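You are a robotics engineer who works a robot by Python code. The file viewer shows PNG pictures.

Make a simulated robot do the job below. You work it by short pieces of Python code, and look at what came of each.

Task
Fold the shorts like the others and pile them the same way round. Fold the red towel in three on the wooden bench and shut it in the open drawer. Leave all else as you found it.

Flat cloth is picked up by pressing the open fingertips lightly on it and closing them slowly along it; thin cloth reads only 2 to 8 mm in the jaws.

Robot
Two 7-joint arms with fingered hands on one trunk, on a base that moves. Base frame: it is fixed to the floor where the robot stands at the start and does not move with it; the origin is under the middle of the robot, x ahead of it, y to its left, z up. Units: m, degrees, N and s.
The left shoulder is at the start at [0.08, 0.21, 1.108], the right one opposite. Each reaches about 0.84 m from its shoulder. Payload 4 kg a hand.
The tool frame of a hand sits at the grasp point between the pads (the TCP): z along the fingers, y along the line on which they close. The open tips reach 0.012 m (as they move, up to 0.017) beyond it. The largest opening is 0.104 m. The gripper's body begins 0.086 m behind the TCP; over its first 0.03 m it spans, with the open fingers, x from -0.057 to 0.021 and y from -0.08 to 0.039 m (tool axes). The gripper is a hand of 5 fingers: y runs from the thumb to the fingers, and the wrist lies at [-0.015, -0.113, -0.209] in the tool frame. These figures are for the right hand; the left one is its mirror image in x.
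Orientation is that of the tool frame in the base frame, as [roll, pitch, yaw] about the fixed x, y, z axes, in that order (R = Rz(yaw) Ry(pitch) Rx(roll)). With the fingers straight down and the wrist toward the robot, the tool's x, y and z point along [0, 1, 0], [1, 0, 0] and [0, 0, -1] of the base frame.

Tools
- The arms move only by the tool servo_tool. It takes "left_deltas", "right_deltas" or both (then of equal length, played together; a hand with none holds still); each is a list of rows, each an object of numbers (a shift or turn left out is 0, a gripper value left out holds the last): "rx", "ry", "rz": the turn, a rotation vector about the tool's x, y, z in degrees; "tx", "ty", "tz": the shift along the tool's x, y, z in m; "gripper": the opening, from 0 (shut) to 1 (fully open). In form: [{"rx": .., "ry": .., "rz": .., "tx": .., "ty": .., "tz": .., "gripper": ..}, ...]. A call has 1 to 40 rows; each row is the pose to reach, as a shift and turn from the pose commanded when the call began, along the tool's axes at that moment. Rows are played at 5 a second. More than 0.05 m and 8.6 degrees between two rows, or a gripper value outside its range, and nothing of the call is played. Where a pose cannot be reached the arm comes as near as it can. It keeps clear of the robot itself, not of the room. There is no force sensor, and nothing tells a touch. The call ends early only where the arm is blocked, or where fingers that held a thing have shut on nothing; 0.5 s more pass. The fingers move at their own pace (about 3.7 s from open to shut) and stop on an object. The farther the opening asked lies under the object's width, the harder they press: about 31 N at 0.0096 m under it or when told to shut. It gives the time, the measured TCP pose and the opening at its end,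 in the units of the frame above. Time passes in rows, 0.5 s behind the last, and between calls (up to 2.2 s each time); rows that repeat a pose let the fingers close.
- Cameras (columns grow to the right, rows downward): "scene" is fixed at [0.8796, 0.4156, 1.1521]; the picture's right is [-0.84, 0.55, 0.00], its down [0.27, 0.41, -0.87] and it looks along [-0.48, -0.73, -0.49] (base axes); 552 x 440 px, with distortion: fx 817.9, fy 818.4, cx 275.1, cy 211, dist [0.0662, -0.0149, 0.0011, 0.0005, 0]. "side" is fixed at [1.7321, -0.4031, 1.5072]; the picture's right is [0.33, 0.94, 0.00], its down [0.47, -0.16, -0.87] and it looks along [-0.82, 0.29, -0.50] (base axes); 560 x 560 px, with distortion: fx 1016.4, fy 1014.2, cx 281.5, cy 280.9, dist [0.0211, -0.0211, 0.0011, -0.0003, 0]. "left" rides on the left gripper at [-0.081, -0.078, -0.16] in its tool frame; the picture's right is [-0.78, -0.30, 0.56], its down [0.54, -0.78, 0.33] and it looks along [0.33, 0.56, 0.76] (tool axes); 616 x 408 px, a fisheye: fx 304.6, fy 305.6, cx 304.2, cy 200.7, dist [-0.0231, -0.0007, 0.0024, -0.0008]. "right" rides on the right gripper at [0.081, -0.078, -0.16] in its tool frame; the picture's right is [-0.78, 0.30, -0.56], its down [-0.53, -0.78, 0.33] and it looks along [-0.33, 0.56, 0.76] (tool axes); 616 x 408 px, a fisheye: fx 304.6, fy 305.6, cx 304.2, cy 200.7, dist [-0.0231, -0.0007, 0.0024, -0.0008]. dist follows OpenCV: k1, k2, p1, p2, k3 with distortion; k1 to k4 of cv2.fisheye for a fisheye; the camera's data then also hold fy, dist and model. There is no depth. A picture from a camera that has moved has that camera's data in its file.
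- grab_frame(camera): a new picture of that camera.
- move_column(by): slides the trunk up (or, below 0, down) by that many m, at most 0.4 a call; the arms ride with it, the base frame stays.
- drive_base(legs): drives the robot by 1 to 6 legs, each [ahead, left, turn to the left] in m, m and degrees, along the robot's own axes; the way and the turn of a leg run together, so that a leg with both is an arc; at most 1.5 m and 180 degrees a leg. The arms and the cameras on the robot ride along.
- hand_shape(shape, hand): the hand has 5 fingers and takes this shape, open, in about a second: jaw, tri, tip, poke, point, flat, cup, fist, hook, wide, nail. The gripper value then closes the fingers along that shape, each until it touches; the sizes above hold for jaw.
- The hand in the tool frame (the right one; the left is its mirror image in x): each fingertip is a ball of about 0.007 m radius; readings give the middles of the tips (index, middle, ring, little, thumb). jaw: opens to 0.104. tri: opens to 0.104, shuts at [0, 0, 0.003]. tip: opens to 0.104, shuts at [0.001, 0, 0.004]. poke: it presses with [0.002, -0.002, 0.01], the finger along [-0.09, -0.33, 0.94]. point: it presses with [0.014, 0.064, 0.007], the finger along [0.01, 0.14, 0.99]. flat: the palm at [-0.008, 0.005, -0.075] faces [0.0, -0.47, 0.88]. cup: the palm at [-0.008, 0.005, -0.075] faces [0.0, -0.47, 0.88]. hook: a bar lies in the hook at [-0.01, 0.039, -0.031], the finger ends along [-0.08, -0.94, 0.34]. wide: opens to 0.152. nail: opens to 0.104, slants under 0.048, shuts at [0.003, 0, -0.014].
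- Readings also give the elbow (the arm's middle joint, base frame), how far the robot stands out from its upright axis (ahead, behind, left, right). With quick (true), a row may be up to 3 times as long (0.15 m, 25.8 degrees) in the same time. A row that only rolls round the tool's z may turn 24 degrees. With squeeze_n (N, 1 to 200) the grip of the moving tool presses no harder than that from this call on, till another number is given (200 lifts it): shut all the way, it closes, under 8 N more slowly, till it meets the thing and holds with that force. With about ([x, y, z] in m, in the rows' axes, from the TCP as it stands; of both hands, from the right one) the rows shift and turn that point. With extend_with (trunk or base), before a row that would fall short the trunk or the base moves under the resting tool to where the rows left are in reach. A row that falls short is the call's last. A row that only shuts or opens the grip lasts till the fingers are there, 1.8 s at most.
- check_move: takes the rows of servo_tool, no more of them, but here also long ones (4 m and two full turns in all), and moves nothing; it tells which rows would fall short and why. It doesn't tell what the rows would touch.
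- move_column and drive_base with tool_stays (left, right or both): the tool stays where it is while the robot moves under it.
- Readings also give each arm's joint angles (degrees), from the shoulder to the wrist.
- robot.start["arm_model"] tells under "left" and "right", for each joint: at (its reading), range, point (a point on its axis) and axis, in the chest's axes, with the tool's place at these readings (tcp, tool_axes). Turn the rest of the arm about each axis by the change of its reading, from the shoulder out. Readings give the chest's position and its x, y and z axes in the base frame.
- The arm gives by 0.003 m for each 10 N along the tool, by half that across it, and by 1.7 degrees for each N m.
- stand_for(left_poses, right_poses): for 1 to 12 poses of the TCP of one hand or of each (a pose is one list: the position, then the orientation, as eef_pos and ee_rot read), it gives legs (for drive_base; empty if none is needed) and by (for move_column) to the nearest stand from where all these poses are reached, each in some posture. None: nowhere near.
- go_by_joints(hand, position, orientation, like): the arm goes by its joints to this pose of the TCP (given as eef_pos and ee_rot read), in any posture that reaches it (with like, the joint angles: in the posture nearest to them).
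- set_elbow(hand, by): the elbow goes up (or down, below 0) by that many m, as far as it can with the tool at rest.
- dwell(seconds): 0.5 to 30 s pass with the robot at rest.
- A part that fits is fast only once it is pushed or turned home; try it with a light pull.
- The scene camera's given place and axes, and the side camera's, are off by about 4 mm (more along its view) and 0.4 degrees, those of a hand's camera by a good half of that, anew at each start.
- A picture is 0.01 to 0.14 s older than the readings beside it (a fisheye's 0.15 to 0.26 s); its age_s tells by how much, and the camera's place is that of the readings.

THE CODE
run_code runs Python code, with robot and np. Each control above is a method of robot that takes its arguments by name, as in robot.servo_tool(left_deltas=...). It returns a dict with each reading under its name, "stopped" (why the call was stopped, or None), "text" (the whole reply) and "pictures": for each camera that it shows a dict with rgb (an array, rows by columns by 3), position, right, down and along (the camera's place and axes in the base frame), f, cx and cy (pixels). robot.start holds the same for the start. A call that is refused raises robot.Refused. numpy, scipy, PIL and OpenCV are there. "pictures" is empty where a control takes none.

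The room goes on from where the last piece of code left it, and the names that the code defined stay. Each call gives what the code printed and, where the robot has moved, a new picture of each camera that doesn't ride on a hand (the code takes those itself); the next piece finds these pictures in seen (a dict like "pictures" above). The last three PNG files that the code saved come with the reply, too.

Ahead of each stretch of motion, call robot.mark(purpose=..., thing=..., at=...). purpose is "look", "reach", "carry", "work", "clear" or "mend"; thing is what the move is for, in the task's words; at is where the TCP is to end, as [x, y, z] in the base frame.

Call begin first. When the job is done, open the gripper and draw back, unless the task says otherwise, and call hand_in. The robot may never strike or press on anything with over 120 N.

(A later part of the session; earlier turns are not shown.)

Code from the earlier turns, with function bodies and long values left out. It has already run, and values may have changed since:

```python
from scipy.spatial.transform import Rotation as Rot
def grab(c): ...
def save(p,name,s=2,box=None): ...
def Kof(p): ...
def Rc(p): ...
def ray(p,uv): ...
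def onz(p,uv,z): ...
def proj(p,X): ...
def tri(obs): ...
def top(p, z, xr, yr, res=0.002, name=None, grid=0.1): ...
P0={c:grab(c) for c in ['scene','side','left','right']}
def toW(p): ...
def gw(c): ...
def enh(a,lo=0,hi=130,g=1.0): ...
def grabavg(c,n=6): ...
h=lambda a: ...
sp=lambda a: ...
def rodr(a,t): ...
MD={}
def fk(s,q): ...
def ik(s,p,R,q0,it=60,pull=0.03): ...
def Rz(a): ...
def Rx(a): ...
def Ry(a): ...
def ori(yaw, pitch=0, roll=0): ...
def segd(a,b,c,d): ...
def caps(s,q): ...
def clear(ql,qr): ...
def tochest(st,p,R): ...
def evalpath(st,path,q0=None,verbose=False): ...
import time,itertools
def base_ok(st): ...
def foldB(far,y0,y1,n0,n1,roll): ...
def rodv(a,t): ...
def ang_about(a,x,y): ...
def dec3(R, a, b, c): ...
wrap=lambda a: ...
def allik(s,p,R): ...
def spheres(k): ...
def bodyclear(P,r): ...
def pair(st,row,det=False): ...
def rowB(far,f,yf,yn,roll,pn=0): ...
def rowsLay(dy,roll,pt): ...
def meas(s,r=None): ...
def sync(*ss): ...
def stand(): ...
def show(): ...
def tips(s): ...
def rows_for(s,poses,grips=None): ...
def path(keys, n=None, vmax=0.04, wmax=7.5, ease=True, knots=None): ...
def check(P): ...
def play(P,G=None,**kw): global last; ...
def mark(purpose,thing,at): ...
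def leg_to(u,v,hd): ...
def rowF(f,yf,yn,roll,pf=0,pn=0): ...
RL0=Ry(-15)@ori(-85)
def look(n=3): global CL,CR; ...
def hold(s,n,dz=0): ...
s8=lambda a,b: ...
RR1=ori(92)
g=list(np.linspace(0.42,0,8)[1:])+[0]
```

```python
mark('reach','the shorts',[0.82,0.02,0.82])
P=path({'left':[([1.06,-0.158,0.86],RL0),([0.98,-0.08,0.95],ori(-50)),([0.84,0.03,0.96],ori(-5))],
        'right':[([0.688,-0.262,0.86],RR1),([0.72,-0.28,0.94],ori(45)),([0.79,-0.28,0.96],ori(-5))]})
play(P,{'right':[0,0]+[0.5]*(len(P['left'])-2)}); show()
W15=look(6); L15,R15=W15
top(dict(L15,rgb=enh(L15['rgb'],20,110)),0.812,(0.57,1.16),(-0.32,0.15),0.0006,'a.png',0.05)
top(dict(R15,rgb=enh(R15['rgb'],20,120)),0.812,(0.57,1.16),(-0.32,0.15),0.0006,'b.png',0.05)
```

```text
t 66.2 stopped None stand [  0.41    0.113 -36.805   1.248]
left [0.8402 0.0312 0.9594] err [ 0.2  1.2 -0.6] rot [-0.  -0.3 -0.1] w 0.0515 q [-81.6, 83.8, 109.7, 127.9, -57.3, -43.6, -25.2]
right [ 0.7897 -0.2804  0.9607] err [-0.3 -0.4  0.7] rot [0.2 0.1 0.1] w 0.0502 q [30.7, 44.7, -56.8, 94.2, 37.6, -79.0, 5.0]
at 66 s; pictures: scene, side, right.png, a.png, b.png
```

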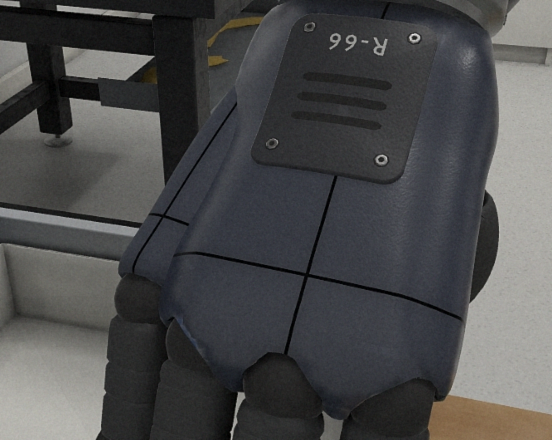

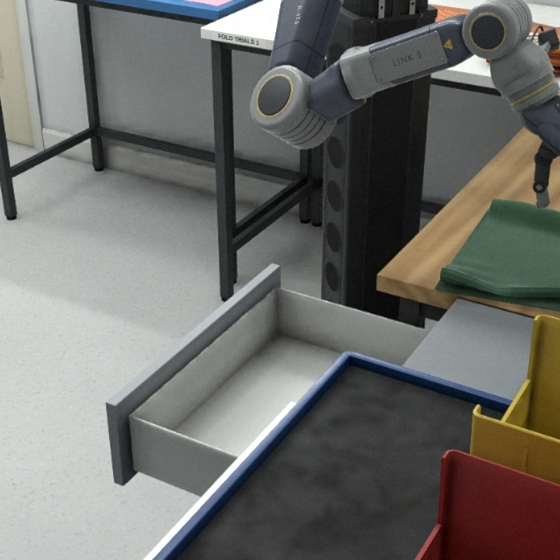

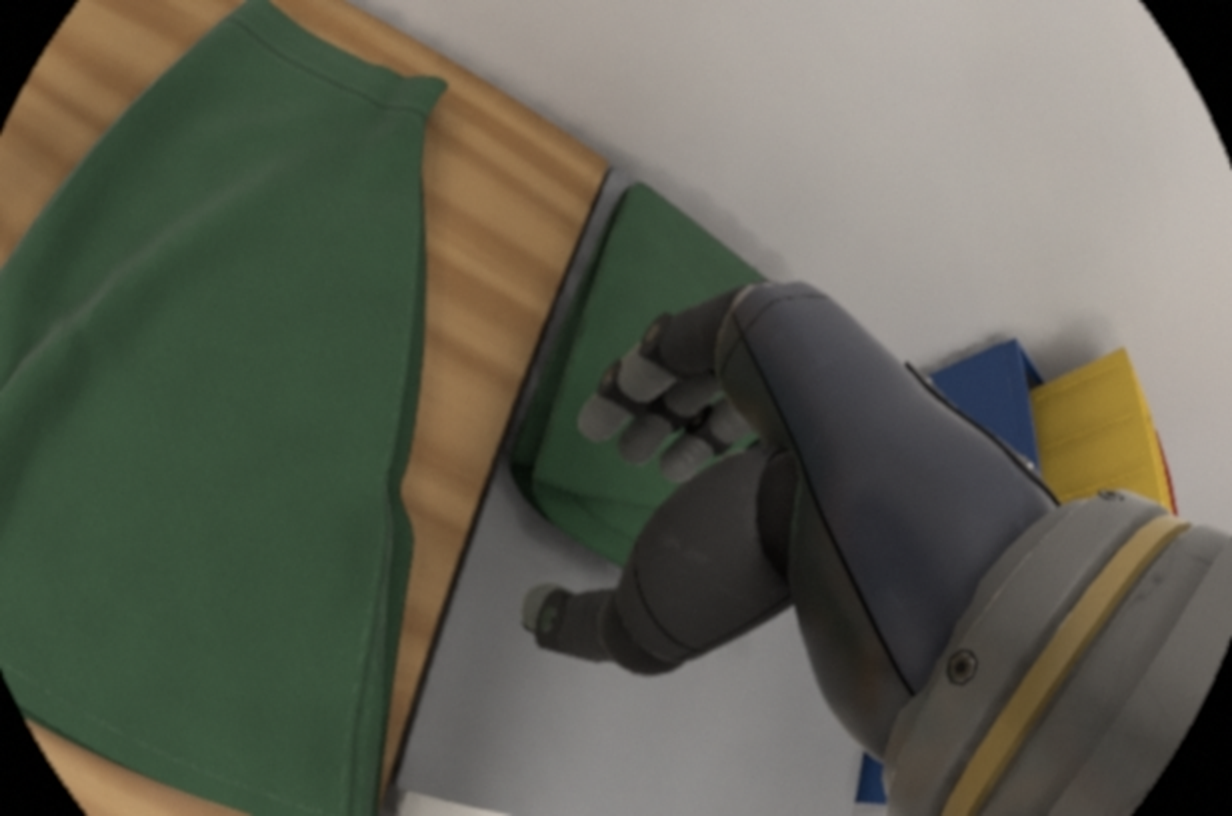

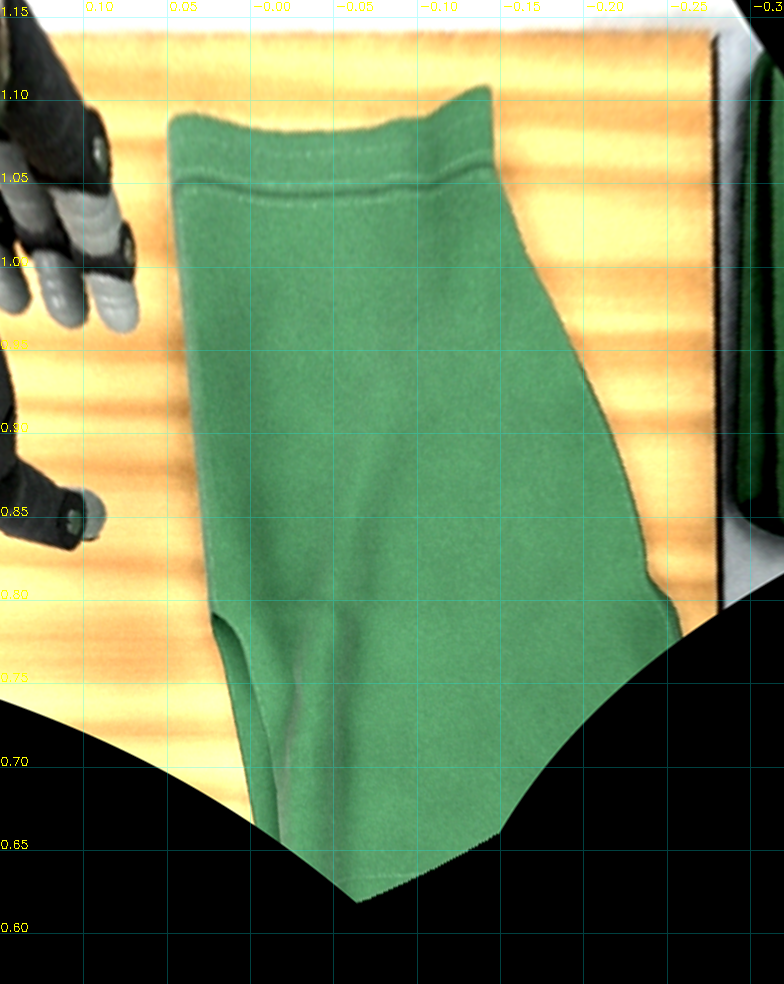

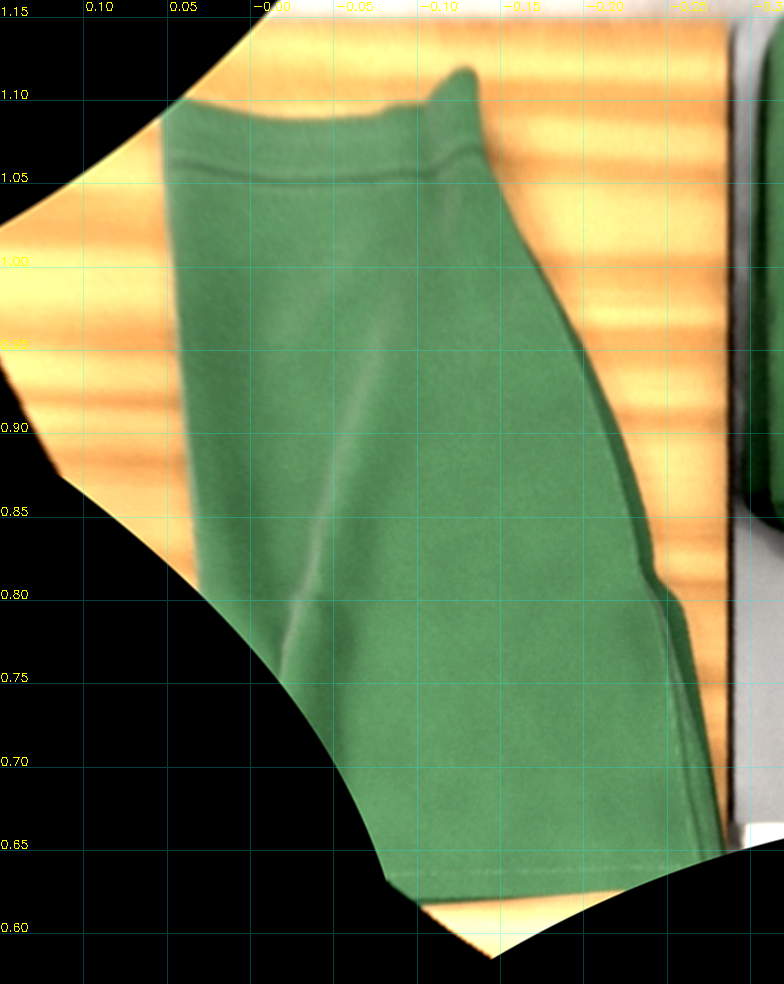

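```python
PL=np.array([0.821,0.0,0.815]); PR=np.array([0.837,-0.192,0.815])
RLp=ori(5); RRp=ori(95,6)
def assembly(uL,v,z,rot,tilt,leanL=0,yawL=0,sp=0.193,pR=0):
    # crest line along u at the pile; tilt>0: fingers point to -v
    T=Rx(-tilt)
    return {'left':(np.array([uL,v,z]),T@Ry(-leanL)@Rz(rot+yawL)@RLp),'right':(np.array([uL-sp,v,z]),T@Ry(-pR)@Rz(rot)@RRp)}
def lay_keys(tilt,lean,pR,v0=-0.57):
    return [assembly(1.09,v0,1.10,-95,tilt,lean,pR=pR),assembly(1.09,v0+0.055,1.02,-95,tilt,lean,pR=pR),assembly(1.09,-0.33,0.865,-95,tilt,lean,pR=pR)]
for o in [(40,15,0),(50,20,10),(60,20,15)]:
    res=[]
    for u,v,hd,z in itertools.product([0.3,0.35,0.40,0.45,0.48],[-0.1,-0.05,0.0,0.03,0.06,0.1],[-35,-45,-55,-66],[1.17,1.25,1.33]):
        st=(u,v,hd,z)
        if base_ok(st)<0.005: continue
        res.append(([pair(st,{'left':(PL,RLp),'right':(PR,RRp)})]+[pair(st,k) for k in lay_keys(*o)],st))
    print(o)
    for r_ in sorted(res,key=lambda x:-min(x[0]))[:4]: print(np.round(r_[0],3),r_[1:],round(base_ok(r_[1]),3))
```

```text
(40, 15, 0)
[-1 -1 -1 -1] ((0.3, -0.1, -35, 1.17),) 0.014
[-1 -1 -1 -1] ((0.3, -0.1, -35, 1.25),) 0.014
[-1 -1 -1 -1] ((0.3, -0.1, -35, 1.33),) 0.014
[-1 -1 -1 -1] ((0.3, -0.1, -45, 1.17),) 0.014
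(50, 20, 10)
[-1 -1 -1 -1] ((0.3, -0.1, -35, 1.17),) 0.014
[-1 -1 -1 -1] ((0.3, -0.1, -35, 1.25),) 0.014
[-1 -1 -1 -1] ((0.3, -0.1, -35, 1.33),) 0.014
[-1 -1 -1 -1] ((0.3, -0.1, -45, 1.17),) 0.014
(60, 20, 15)
[-1 -1 -1 -1] ((0.3, -0.1, -35, 1.17),) 0.014
[-1 -1 -1 -1] ((0.3, -0.1, -35, 1.25),) 0.014
[-1 -1 -1 -1] ((0.3, -0.1, -35, 1.33),) 0.014
[-1 -1 -1 -1] ((0.3, -0.1, -45, 1.17),) 0.014
at 66 s; pictures: none, as the robot has not moved
```

```python
def wrist(s,p,R): return p+R@np.array([0,-0.115,-0.21])
for st in [(0.45,0.03,-45,1.25),(0.48,0.06,-55,1.25),(0.4,0.0,-45,1.25),stand()]:
    print(np.round(st,2),round(base_ok(st),3))
    for k in [{'left':(PL,RLp),'right':(PR,RRp)}]+lay_keys(50,20,10):
        out=[]
        for s in k:
            S=Rz(st[2])@MD[s]['pt'][1]+[st[0],st[1],st[3]]
            out.append((s,round(float(np.linalg.norm(wrist(s,*k[s])-S)),3),pair(st,{s:k[s]},True)))
        print('  ',out)
```

```text
[ 4.50e-01  3.00e-02 -4.50e+01  1.25e+00] 0.011
   [('left', 0.267, (-1, 'left')), ('right', 0.568, (np.float64(0.029), array([ -30.,   54.,    9.,   22.,   31.,  -96., -116.])))]
   [('left', 0.604, (-1, 'left')), ('right', 0.459, (np.float64(0.191), array([ 25.,  72., -70.,  71.,  30., -43., -18.])))]
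   [('left', 0.584, (np.float64(0.015), array([  3.,  66., -42.,  15., -25.,  25.,  48.]))), ('right', 0.445, (np.float64(0.194), array([ 25.,  75., -94.,  76.,  14., -39.,  17.])))]
   [('left', 0.552, (np.float64(0.062), array([   5.,   35.,   24.,   36.,   91.,  -51., -128.]))), ('right', 0.464, (np.float64(0.169), array([   6.,   52., -100.,   73.,  -19.,  -57.,   42.])))]
[  0.48   0.06 -55.     1.25] 0.002
   [('left', 0.259, (-1, 'left')), ('right', 0.587, (-1, 'right'))]
   [('left', 0.574, (np.float64(0.031), array([  -3.,   68.,   19.,   23., -112.,   24.,   81.]))), ('right', 0.493, (np.float64(0.151), array([ -6.,  57., -16.,  60.,  19., -49., -60.])))]
   [('left', 0.553, (np.float64(0.063), array([  5.,  52.,  -2.,  36., -88.,  23.,  76.]))), ('right', 0.473, (np.float64(0.184), array([ 15.,  74., -91.,  67.,  20., -31.,   7.])))]
   [('left', 0.522, (np.float64(0.109), array([  39.,   27.,  -32.,   50.,  126.,  -36., -130.]))), ('right', 0.472, (np.float64(0.165), array([  1.,  52., -97.,  70., -20., -48.,  38.])))]
[  0.4    0.   -45.     1.25] 0.009
   [('left', 0.269, (np.float64(0.013), array([  94.,   55., -144.,  120.,   -6.,  -86.,  111.]))), ('right', 0.605, (-1, 'right'))]
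   [('left', 0.614, (-1, 'left')), ('right', 0.485, (np.float64(0.164), array([ 16.,  80., -81.,  63.,  31., -40.,  -4.])))]
   [('left', 0.597, (-1, 'left')), ('right', 0.475, (np.float64(0.183), array([ 14.,  74., -90.,  67.,  13., -41.,  16.])))]
   [('left', 0.576, (np.float64(0.026), array([  18.,   44.,   12.,   21.,   98.,  -55., -134.]))), ('right', 0.504, (np.float64(0.151), array([ -10.,   63., -109.,   60.,   -6.,  -57.,   54.])))]
[  0.41   0.11 -36.81   1.25] 0.103
   [('left', 0.349, (np.float64(0.092), array([  32.,   65., -124.,  104.,   27.,  -92.,  134.]))), ('right', 0.6, (-1, 'right'))]
   [('left', 0.725, (-1, 'left')), ('right', 0.513, (np.float64(0.12), array([ 14.,  62., -20.,  53.,  24., -45., -61.])))]
   [('left', 0.699, (-1, 'left')), ('right', 0.491, (np.float64(0.157), array([ 11.,  48., -20.,  61.,  15., -40., -55.])))]
   [('left', 0.641, (-1, 'left')), ('right', 0.481, (np.float64(0.181), array([ 20.,  54., -98.,  67., -19., -45.,  39.])))]
at 66 s; pictures: none, as the robot has not moved
```

```python
RLp=ori(5); RRp=Ry(-15)@ori(92,6)
st=stand()
print(pair(st,{'left':(PL,RLp),'right':(PR+[0,-0.03,0],RRp)},True))
up={'left':(PL+[0,0,0.3],RLp),'right':(PR+[0,0,0.3],RRp)}
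print('up',pair(st,up,True))
def assembly(uL,v,z,rot,tilt,leanL=0,yawL=0,sp=0.193,pR=0):
    T=Rx(-tilt)
    return {'left':(np.array([uL,v,z]),Ry(-leanL)@T@Rz(rot+yawL)@RLp),'right':(np.array([uL-sp,v,z]),T@Ry(-pR)@Rz(rot)@RRp)}
for st in [(0.48,0.055,-58,1.25),(0.48,0.055,-66,1.25),(0.46,0.04,-62,1.25),(0.48,0.055,-66,1.2)]:
  for o in [(35,15,0),(45,15,0),(55,20,0)]:
    print(st,o,[round(float(pair(st,k)),3) for k in lay_keys(*o)])
print([pair(st,k,True) for k in lay_keys(45,15,0)])
```

```text
(np.float64(0.034), np.float64(0.125), np.float64(0.339), np.float64(0.577), array([  86.,    7., -119.,  104.,  -30.,  -90.,   73.]), array([  -6.,   53.,   -5.,   25.,   47.,  -91., -130.]))
up (np.float64(0.047), np.float64(0.101), np.float64(0.266), np.float64(0.515), array([ -69.,   61.,   46.,  120.,  -84., -103.,    5.]), array([  16.,  103., -100.,   54.,  150.,  -80., -102.]))
(0.48, 0.055, -58, 1.25) (35, 15, 0) [-1.0, 0.052, 0.085]
(0.48, 0.055, -58, 1.25) (45, 15, 0) [-1.0, 0.043, 0.091]
(0.48, 0.055, -58, 1.25) (55, 20, 0) [-1.0, 0.026, 0.052]
(0.48, 0.055, -66, 1.25) (35, 15, 0) [0.047, 0.085, 0.085]
(0.48, 0.055, -66, 1.25) (45, 15, 0) [0.048, 0.079, 0.093]
(0.48, 0.055, -66, 1.25) (55, 20, 0) [0.039, 0.06, 0.072]
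(0.46, 0.04, -62, 1.25) (35, 15, 0) [0.025, 0.065, 0.085]
(0.46, 0.04, -62, 1.25) (45, 15, 0) [0.025, 0.055, 0.088]
(0.46, 0.04, -62, 1.25) (55, 20, 0) [0.016, 0.036, 0.048]
(0.48, 0.055, -66, 1.2) (35, 15, 0) [0.05, 0.085, 0.085]
(0.48, 0.055, -66, 1.2) (45, 15, 0) [0.055, 0.093, 0.093]
(0.48, 0.055, -66, 1.2) (55, 20, 0) [0.051, 0.083, 0.087]
[(np.float64(0.055), np.float64(0.093), np.float64(0.563), np.float64(0.538), array([ 36.,  86., -90.,  33., -15.,  24.,  86.]), array([-53.,  99., 111.,  46., 107.,  16.,  72.])), (np.float64(0.093), np.float64(0.093), np.float64(0.535), np.float64(0.514), array([ 46.,  71., -75.,  47., -37.,  24.,  85.]), array([-35.,  54.,  -4.,  55., -21., -43., -42.])), (np.float64(0.093), np.float64(0.093), np.float64(0.497), np.float64(0.504), array([  76.,   41.,  -71.,   61.,  129.,  -41., -111.]), array([ -30.,   76., -120.,   58.,   10.,  -63.,   50.]))]
at 66 s; pictures: none, as the robot has not moved
```

```python
def tipm(s,g):
    w=0.104*g; sx=1 if s=='right' else -1
    return np.array([0.006*sx,w/2+0.0075,0.004]),np.array([0,-w/2-0.008,0.003])
RRp=Ry(-17)@ori(87,6)
ix,th=tipm('right',0.5)
pR0=np.array([0.836,-0.251,0.8045])-RRp@th; IDX=pR0+RRp@ix; print(pR0,IDX)
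pL0=np.array([0.821,-0.001,0.8135])
P=path({'left':[(pL0+[0.003,0.005,0.05],RLp),(pL0,RLp)],'right':[(pR0+[-0.005,-0.005,0.045],RRp),(pR0,RRp)]},knots=[0,12,15])
print(len(P['left'])); r=check(P)
if 'every row' in r['text']:
    play(P,{'left':0.72,'right':0.5}); show(); print(tips('left'),tips('right'))
    W16=look()
```

```text
[ 0.83576526 -0.21754575  0.81126448] [ 0.83186297 -0.18354337  0.80957328]
17
every row is in reach
left fingertips at the last pose, as now bent (base frame): [[0.648, 0.558, 0.809], [0.636, 0.569, 0.809], [0.624, 0.581, 0.813], [0.614, 0.593, 0.825], [0.597, 0.514, 0.81]]
right fingertips at the last pose, as now bent (base frame): [[0.75, 0.405, 0.81], [0.762, 0.415, 0.815], [0.773, 0.424, 0.823], [0.782, 0.431, 0.839], [0.796, 0.358, 0.805]]
t 70.2 stopped None stand [  0.409   0.113 -36.823   1.247]
left [ 0.8214 -0.001   0.8155] err [ 0.4 -0.   2. ] rot [ 0.1 -0.6 -0.4] w 0.0746 q [-80.5, 75.2, 132.2, 105.0, -63.3, -18.3, 4.8]
right [ 0.835  -0.2182  0.8165] err [-0.8 -0.6  5.2] rot [-0.2 -0.4 -0.1] w 0.0512 q [10.2, 52.6, -57.0, 38.0, 90.4, -77.7, -119.6]
[[ 0.8669 -0.0034  0.8117]
 [ 0.8656  0.0126  0.8129]
 [ 0.8642  0.0302  0.8162]
 [ 0.8627  0.0452  0.8291]
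 [ 0.776  -0.0051  0.8119]] [[ 0.8307 -0.1859  0.8145]
 [ 0.8476 -0.1857  0.8193]
 [ 0.8616 -0.186   0.8289]
 [ 0.8724 -0.1866  0.8439]
 [ 0.8355 -0.2516  0.8106]]
at 70 s; pictures: scene, side, left.png, right.png
```

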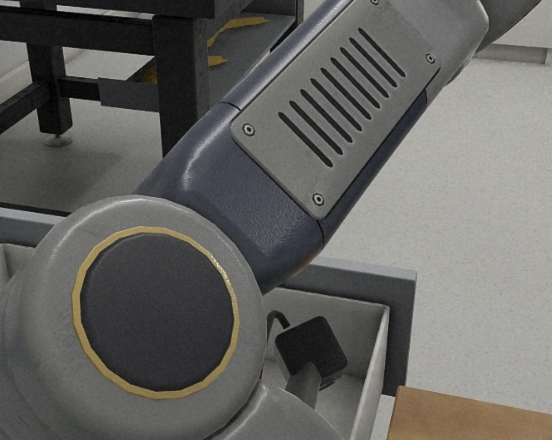

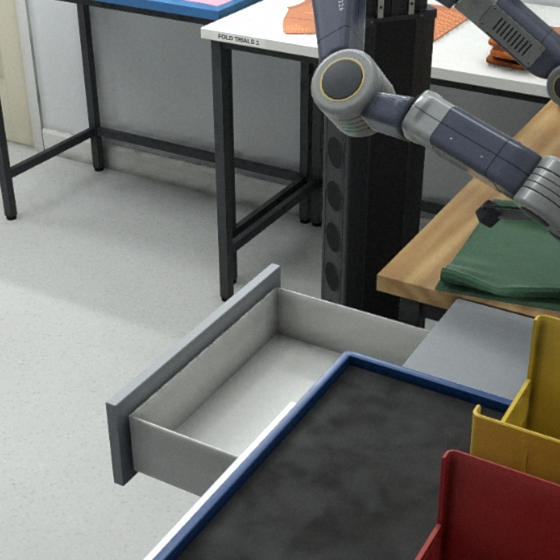

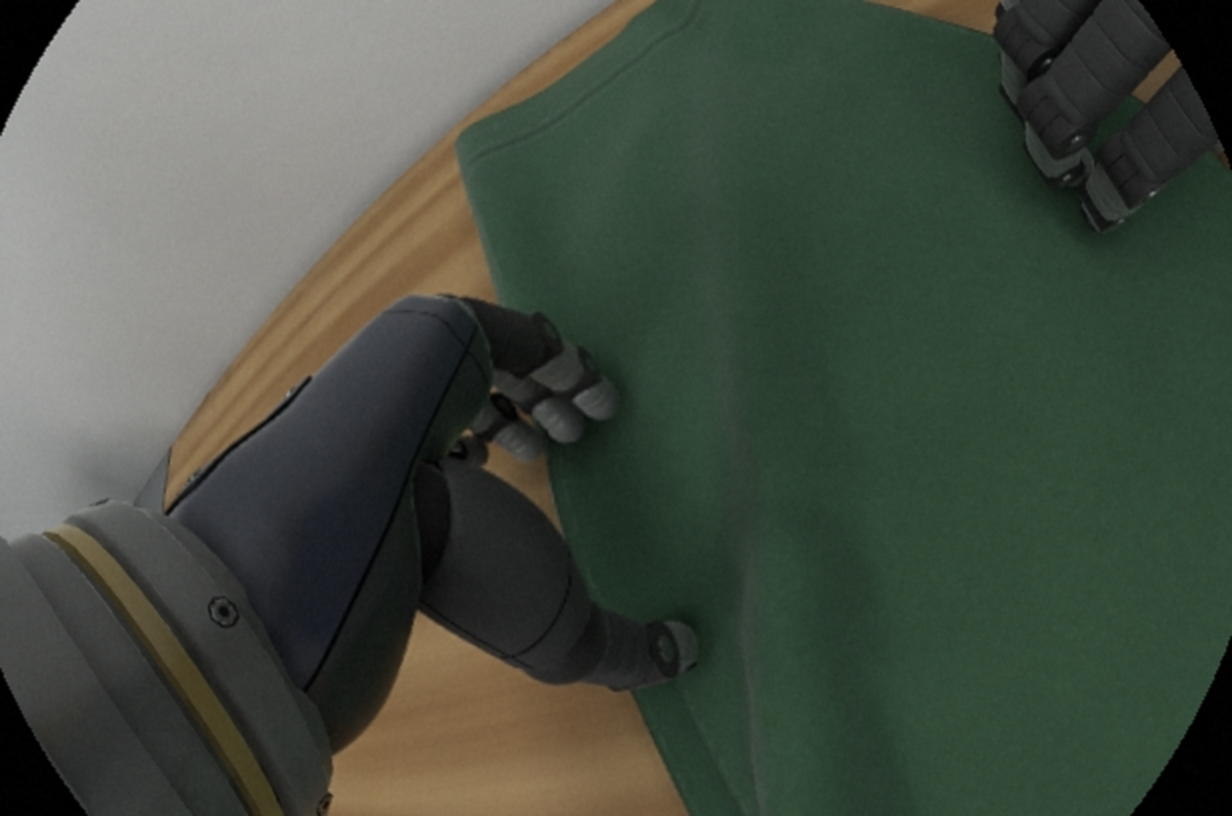

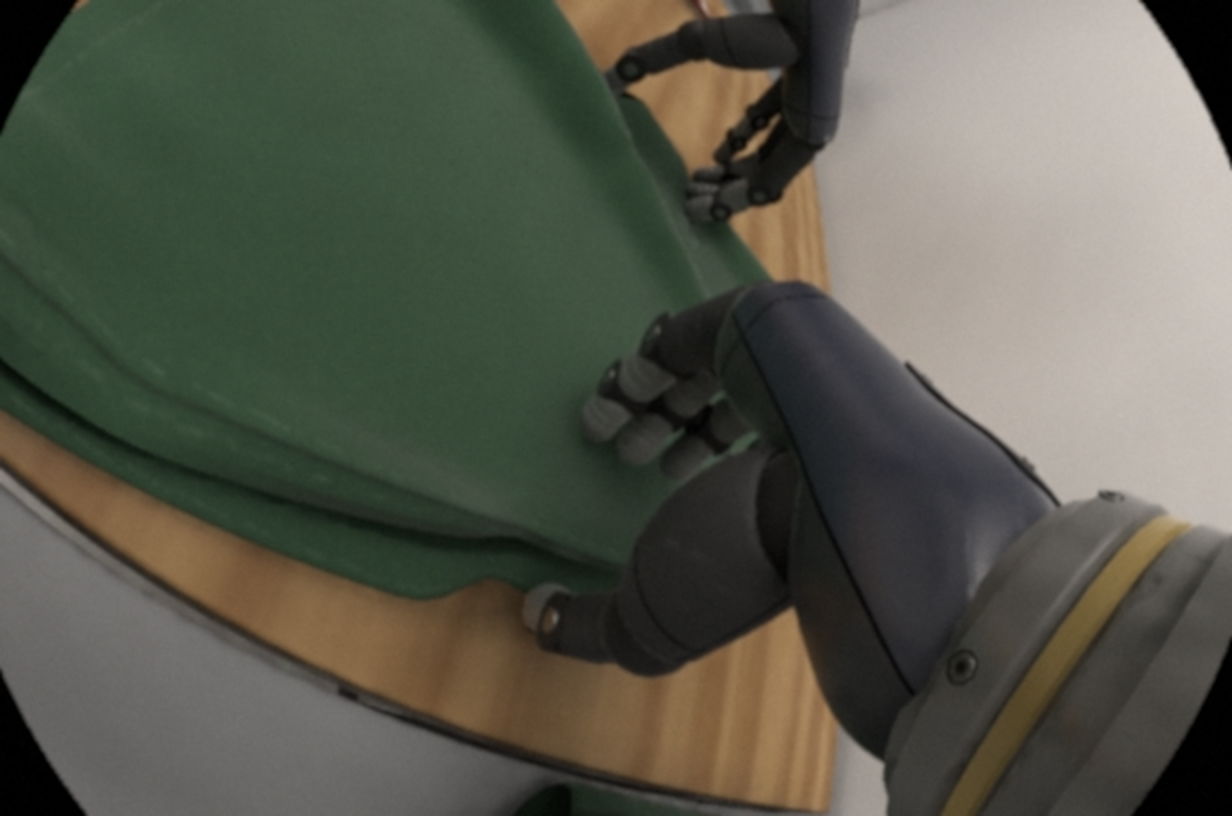

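```python
IDX=np.array([0.8315,-0.185,0.8075])
gs=[0.5]+list(np.linspace(0.5,0,11)[1:])+[0,0]
glag=[0.5,0.5]+list(np.linspace(0.5,0,11)[1:])+[0]
PRr=[]
for i,g in enumerate(glag):
    g=max(g,0.07); pt=2+4*(1-g/0.5)
    R_=Ry(-17)@ori(87,pt); ix,th=tipm('right',g); PRr.append((IDX-R_@ix,R_))
print([ (p+R_@tipm('right',max(g,.07))[1]).round(4).tolist() for (p,R_),g in zip(PRr,glag)][::4])
gl=list(np.linspace(0.72,0,12)[1:])+[0,0]
play({'left':hold('left',len(gs),-0.0005),'right':PRr},{'left':gl,'right':gs}); show(); print(tips('left'),tips('right'))
W17=look()
```

```text
[[0.8342, -0.2527, 0.8069], [0.8352, -0.2371, 0.8066], [0.8361, -0.2163, 0.8072], [0.8364, -0.2081, 0.8078]]
t 73.5 stopped None stand [  0.41    0.113 -36.812   1.247]
left [8.226e-01 1.000e-04 8.154e-01] err [1.6 1.1 2.4] rot [-0.1 -0.5 -0.2] w 0.0122 q [-80.4, 75.3, 132.0, 105.1, -63.1, -18.6, 4.5]
right [ 0.8356 -0.1972  0.8157] err [-0.2 -0.4  3.8] rot [ 0.4 -0.   0.1] w 0.0053 q [10.0, 50.9, -57.3, 41.8, 89.0, -76.5, -116.3]
[[ 0.8381 -0.0041  0.8121]
 [ 0.835   0.0115  0.8119]
 [ 0.8324  0.0292  0.8147]
 [ 0.8296  0.044   0.8274]
 [ 0.8239 -0.0013  0.8173]] [[ 0.83   -0.1826  0.8097]
 [ 0.8473 -0.188   0.8179]
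 [ 0.861  -0.1938  0.8243]
 [ 0.8725 -0.1927  0.8402]
 [ 0.8328 -0.1975  0.8156]]
at 74 s; pictures: scene, side, left.png, right.png
```

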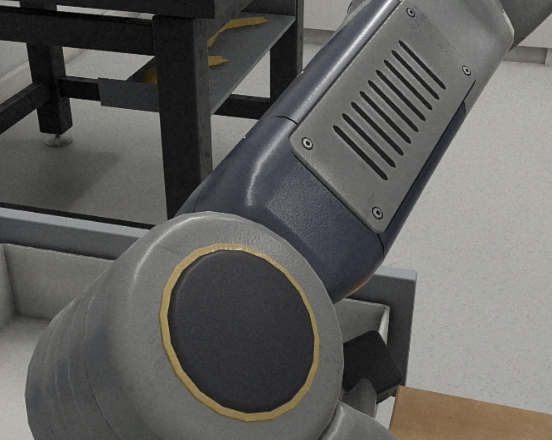

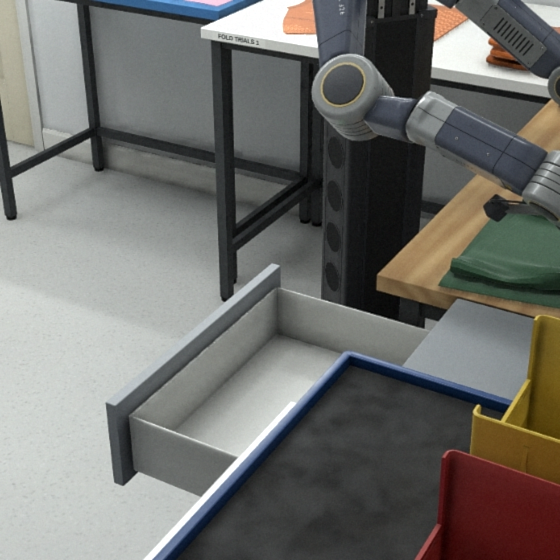

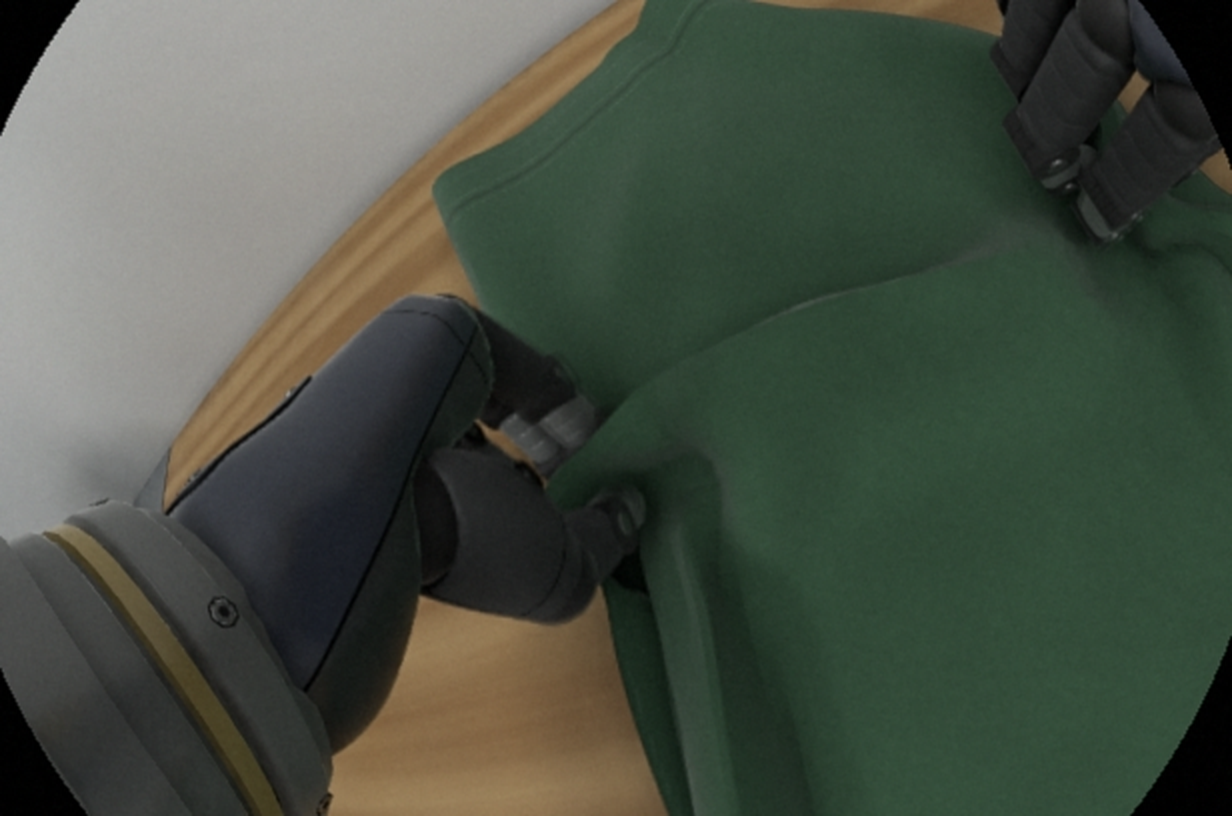

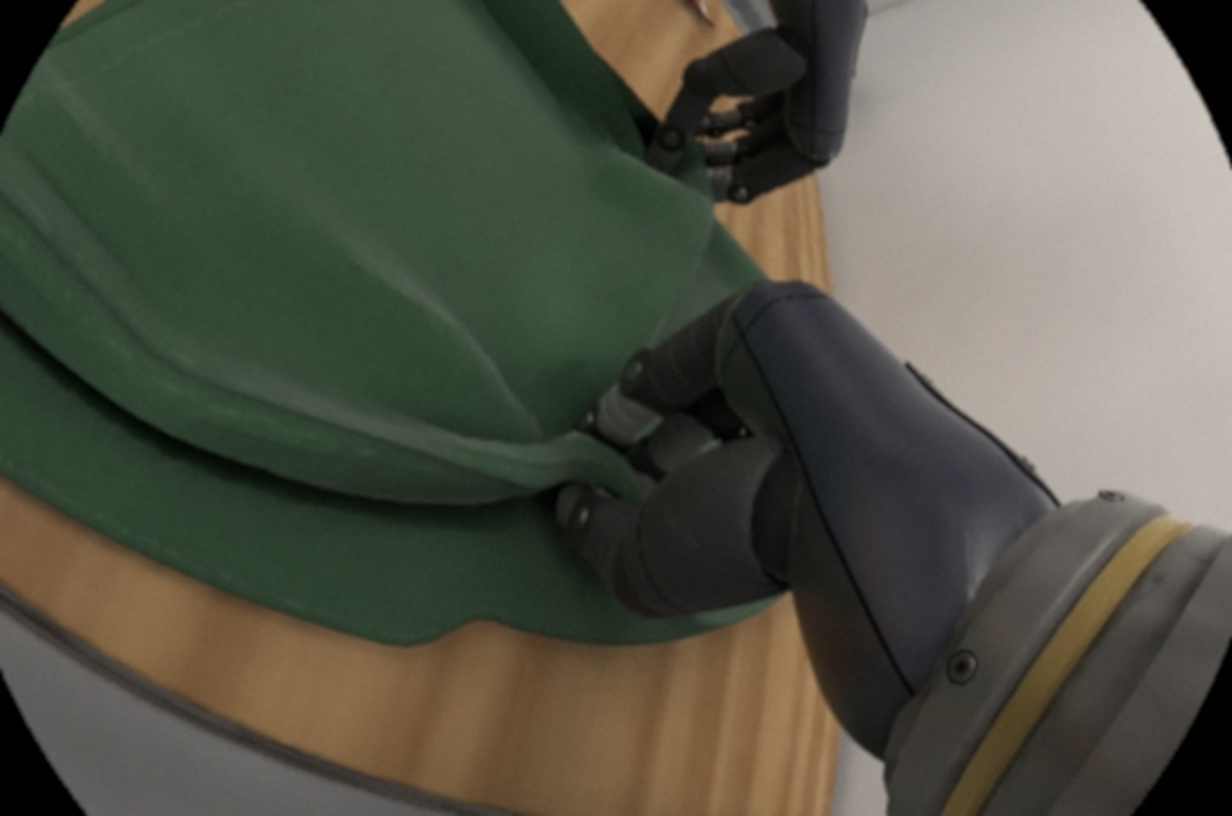

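```python
R16=W16[1]; R17=W17[1]
def tcp_from_cam(p,s):
    q=P0[s]; Rt=Rot.from_euler('xyz',robot.start[s+'_ee_rot'],degrees=True).as_matrix(); pt=np.array(robot.start[s+'_eef_pos'])
    Rct=Rt.T@Rc(q); pct=Rt.T@(q['position']-pt)
    R=Rc(p)@Rct.T; return (p['position']-R@pct).round(4)
print(tcp_from_cam(R16,'right'),tcp_from_cam(R17,'right'),tcp_from_cam(W16[0],'left'))
print(proj(R16,[[0.8355,-0.2516,0.8106],[0.8355,-0.2516,0.803]])*2)
top(dict(R16,rgb=enh(R16['rgb'],10,140)),0.805,(0.7,0.95),(-0.32,-0.1),0.0003,'a.png',0.02)
top(dict(R17,rgb=enh(R17['rgb'],10,140)),0.805,(0.7,0.95),(-0.32,-0.1),0.0003,'b.png',0.02)
save(enh(R17['rgb'],10,120),'c.png',6,(200,170,400,340))
```

```text
[ 0.8361 -0.2184  0.8167] [ 0.8385 -0.1974  0.816 ] [ 8.211e-01 -1.000e-04  8.155e-01]
[[556.20245674 610.64287976]
 [538.16519403 611.12217637]]
at 74 s; pictures: a.png, b.png, c.png
```

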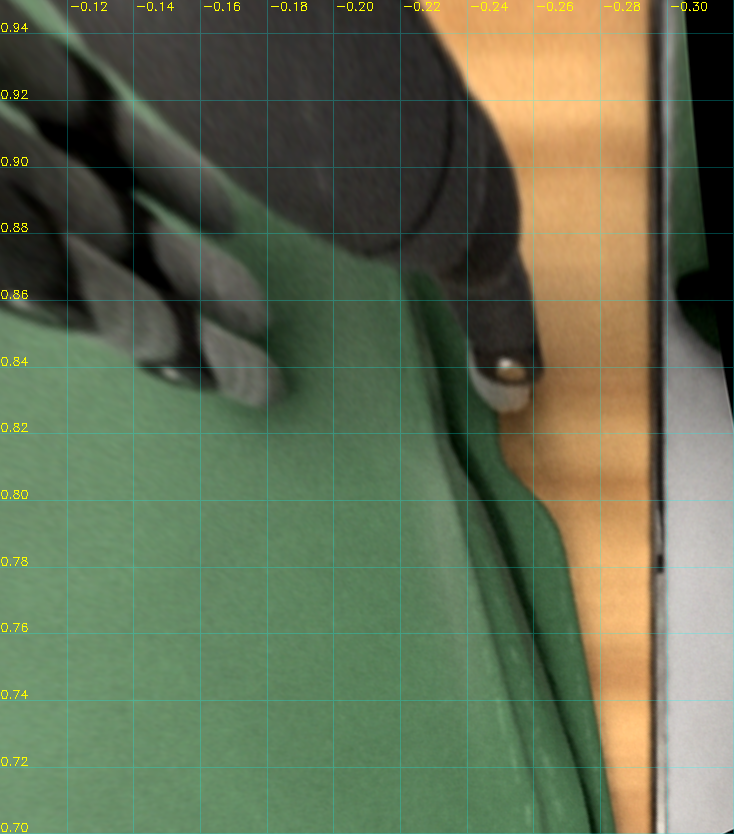

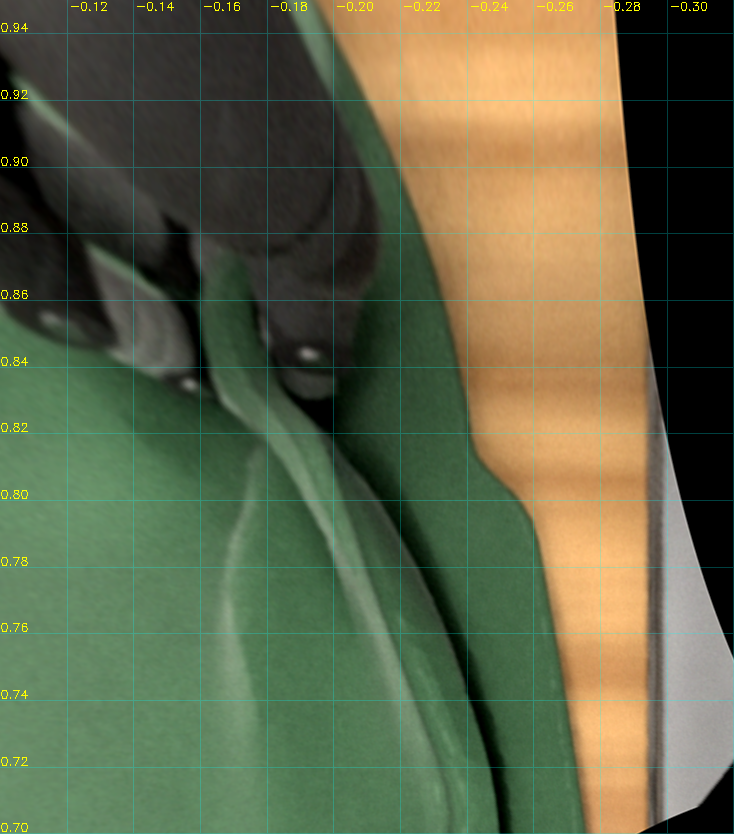

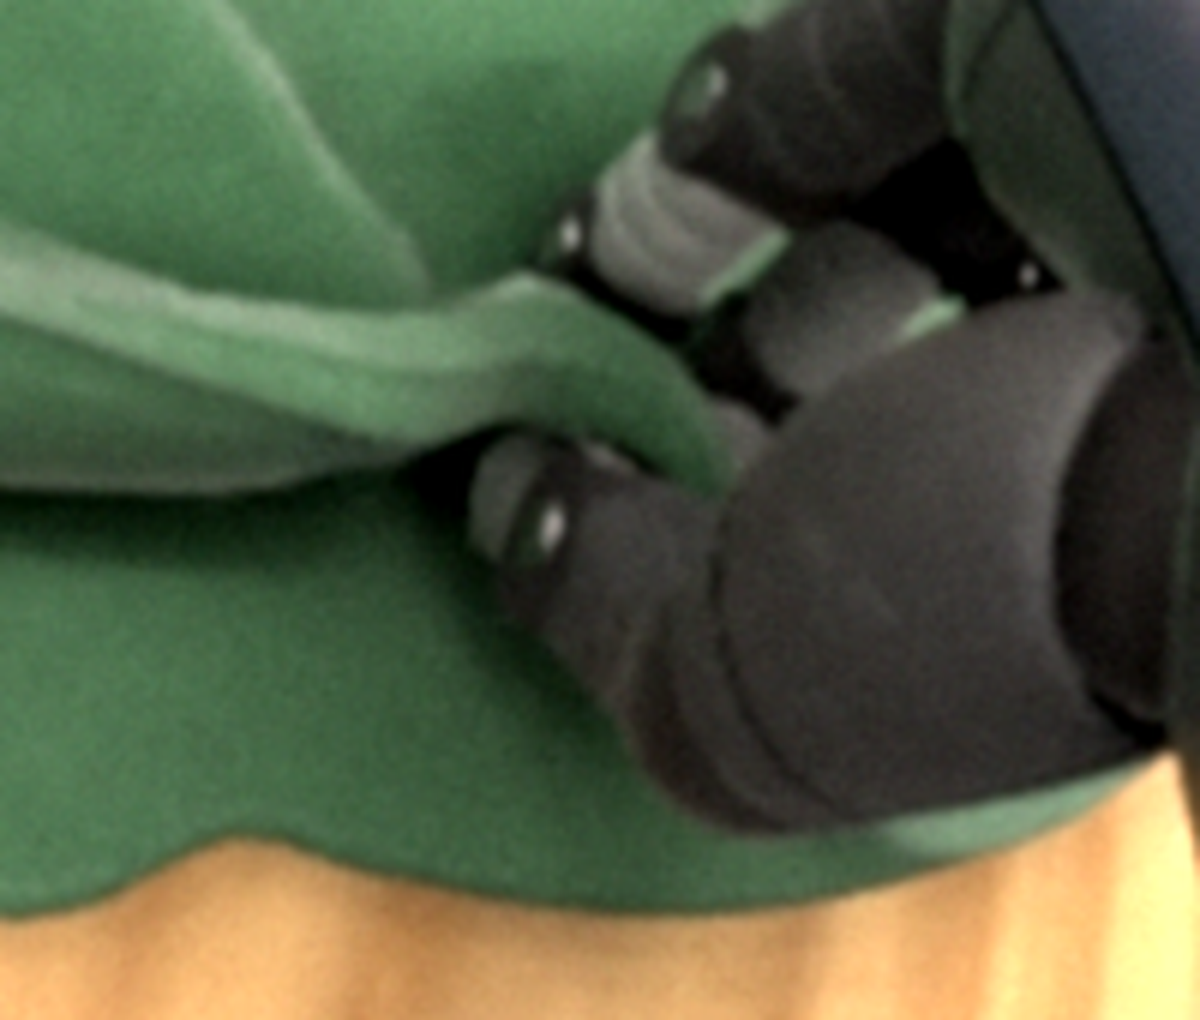

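```python
mark('mend','the shorts',[0.844,-0.222,0.812])
RRq=ori(12)
P=path({'right':[([0.836,-0.212,0.826],Ry(-16)@ori(86,5)),([0.836,-0.24,0.862],Ry(-10)@ori(70,3)),([0.846,-0.257,0.85],ori(15)),([0.848,-0.256,0.818],RRq),([0.8435,-0.222,0.817],RRq)]},knots=[0,3,6,14,17,21],n=22)
n=len(P['right']); print(n); r=check(P)
if 'every row' in r['text']:
    play(P,{'right':list(np.minimum(0.6,np.arange(1,n+1)*0.08))}); show(); print(tips('right'))
    W18=look()
```

```text
22
every row is in reach
right fingertips at the last pose, as now bent (base frame): [[0.784, 0.4, 0.812], [0.797, 0.383, 0.814], [0.807, 0.371, 0.817], [0.82, 0.364, 0.829], [0.78, 0.385, 0.818]]
t 79.4 stopped None stand [  0.41    0.113 -36.805   1.247]
left [ 8.228e-01 -3.000e-04  8.156e-01] err [1.8 0.7 2.6] rot [ 0.  -0.4 -0.2] w 0.0099 q [-80.4, 75.2, 132.1, 105.1, -63.1, -18.5, 4.5]
right [ 0.8428 -0.2224  0.8174] err [-0.7 -0.4  0.4] rot [-0.2 -0.1  0.1] w 0.064 q [21.3, 40.8, -66.2, 69.9, 44.8, -52.8, -13.8]
[[ 0.8783 -0.2083  0.8128]
 [ 0.8824 -0.2253  0.8132]
 [ 0.8869 -0.2418  0.8172]
 [ 0.892  -0.2559  0.831 ]
 [ 0.8042 -0.2312  0.8147]]
at 79 s; pictures: scene, side, left.png, right.png
```

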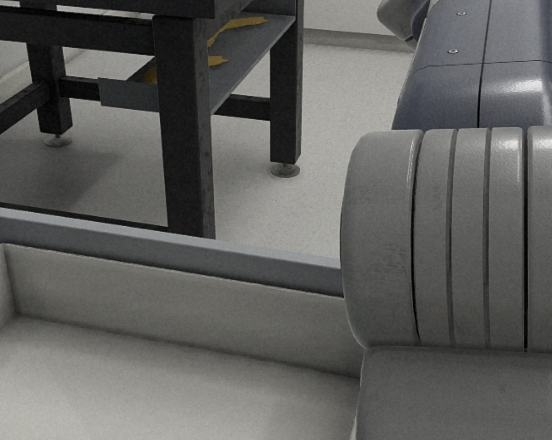

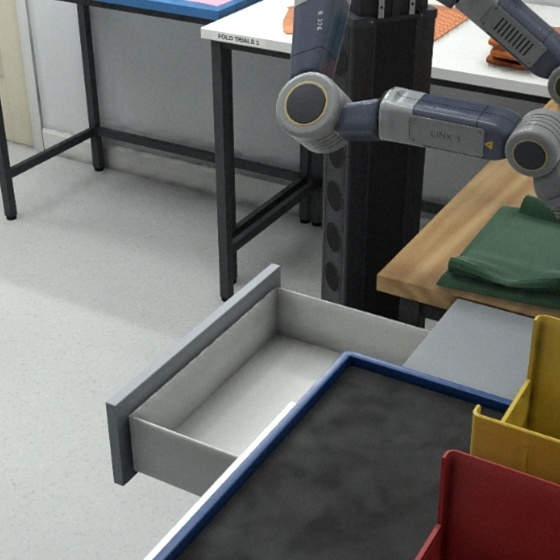

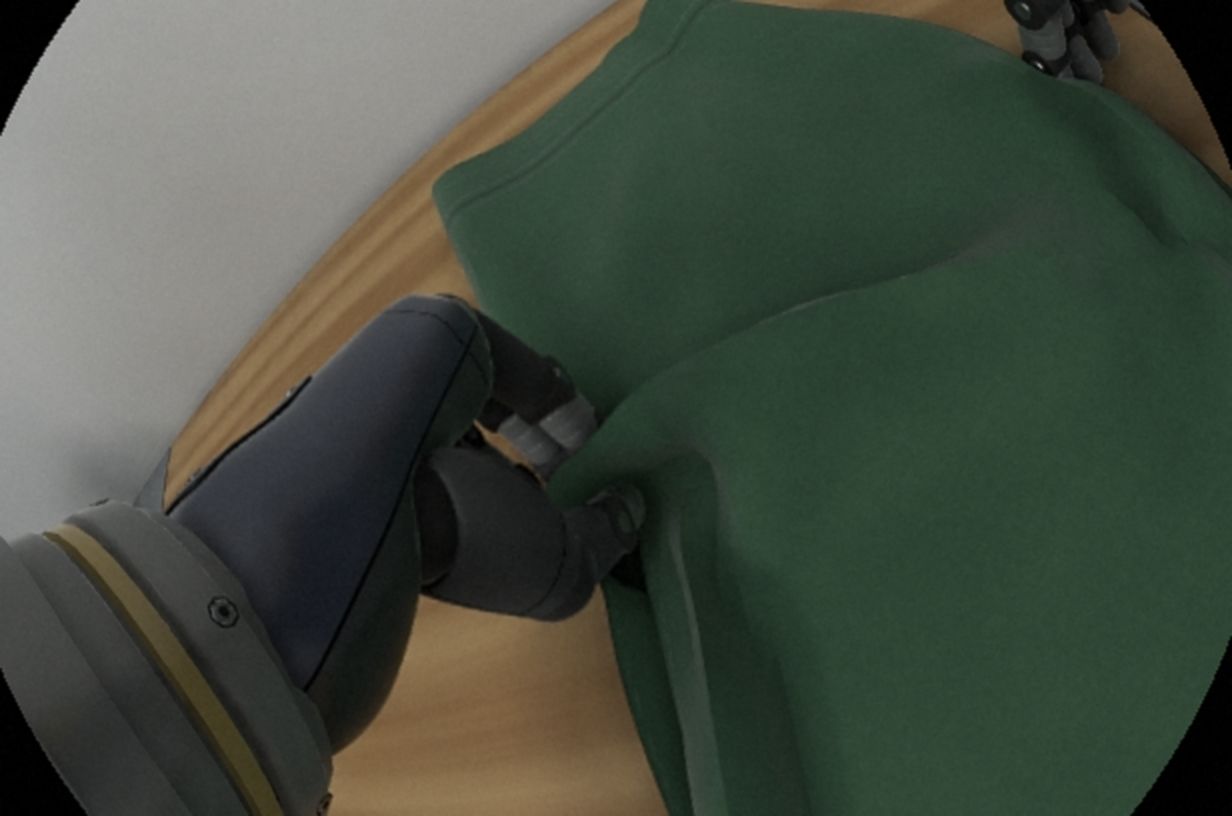

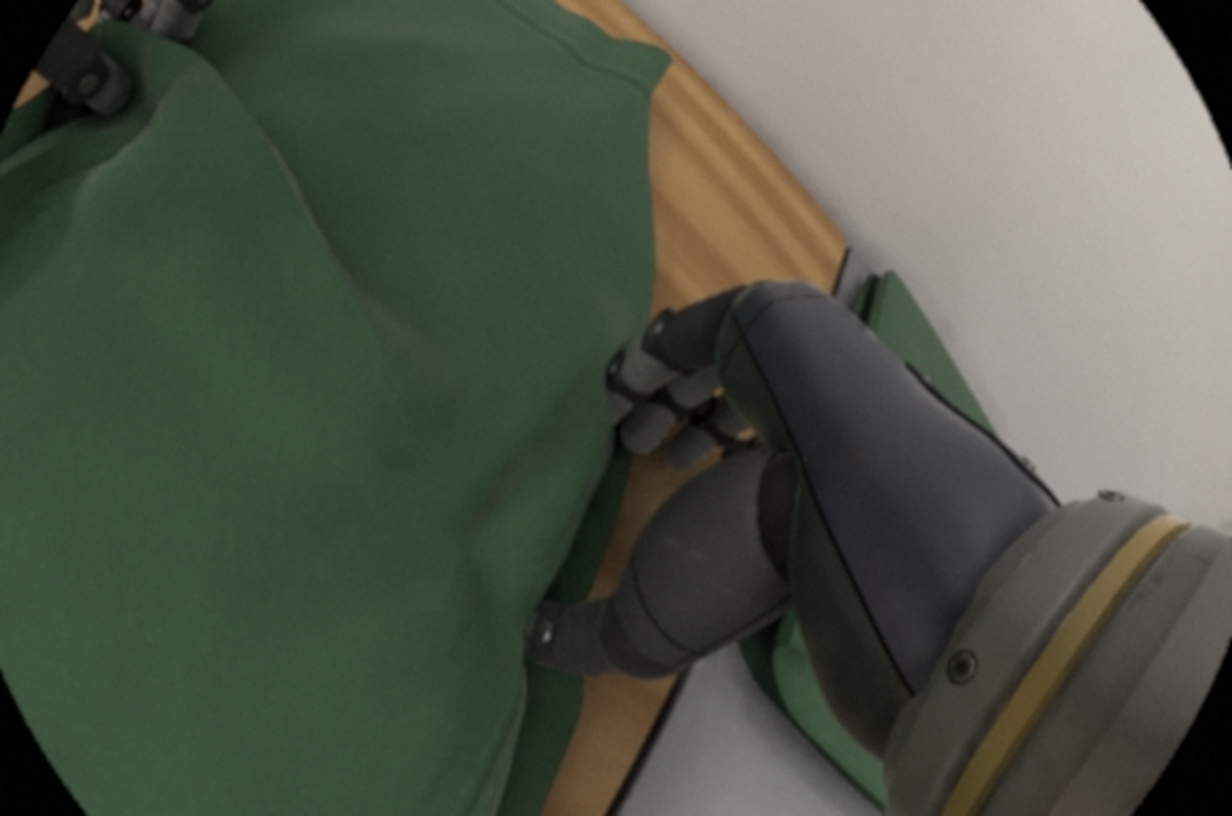

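```python
g=[0.6,0.6]+list(np.linspace(0.6,0,10)[1:])+[0,0]
play({'right':hold('right',len(g),-0.0065)},{'right':g}); show(); print(tips('right'))
W19=look()
```

```text
t 83.7 stopped None stand [  0.41    0.113 -36.8     1.248]
left [ 8.224e-01 -2.000e-04  8.157e-01] err [1.4 0.8 2.7] rot [-0.1 -0.4 -0.3] w 0.0099 q [-80.4, 75.2, 132.1, 105.0, -63.1, -18.5, 4.5]
right [ 0.8434 -0.2203  0.8139] err [-0.1  1.7  3.4] rot [-0.  -0.4  0.2] w 0.0059 q [21.0, 40.5, -66.2, 69.2, 45.0, -52.0, -14.4]
[[ 0.855  -0.2148  0.8102]
 [ 0.8569 -0.229   0.8096]
 [ 0.855  -0.2462  0.8138]
 [ 0.8602 -0.2612  0.8267]
 [ 0.8509 -0.2206  0.8182]]
at 84 s; pictures: scene, side, left.png, right.png
```

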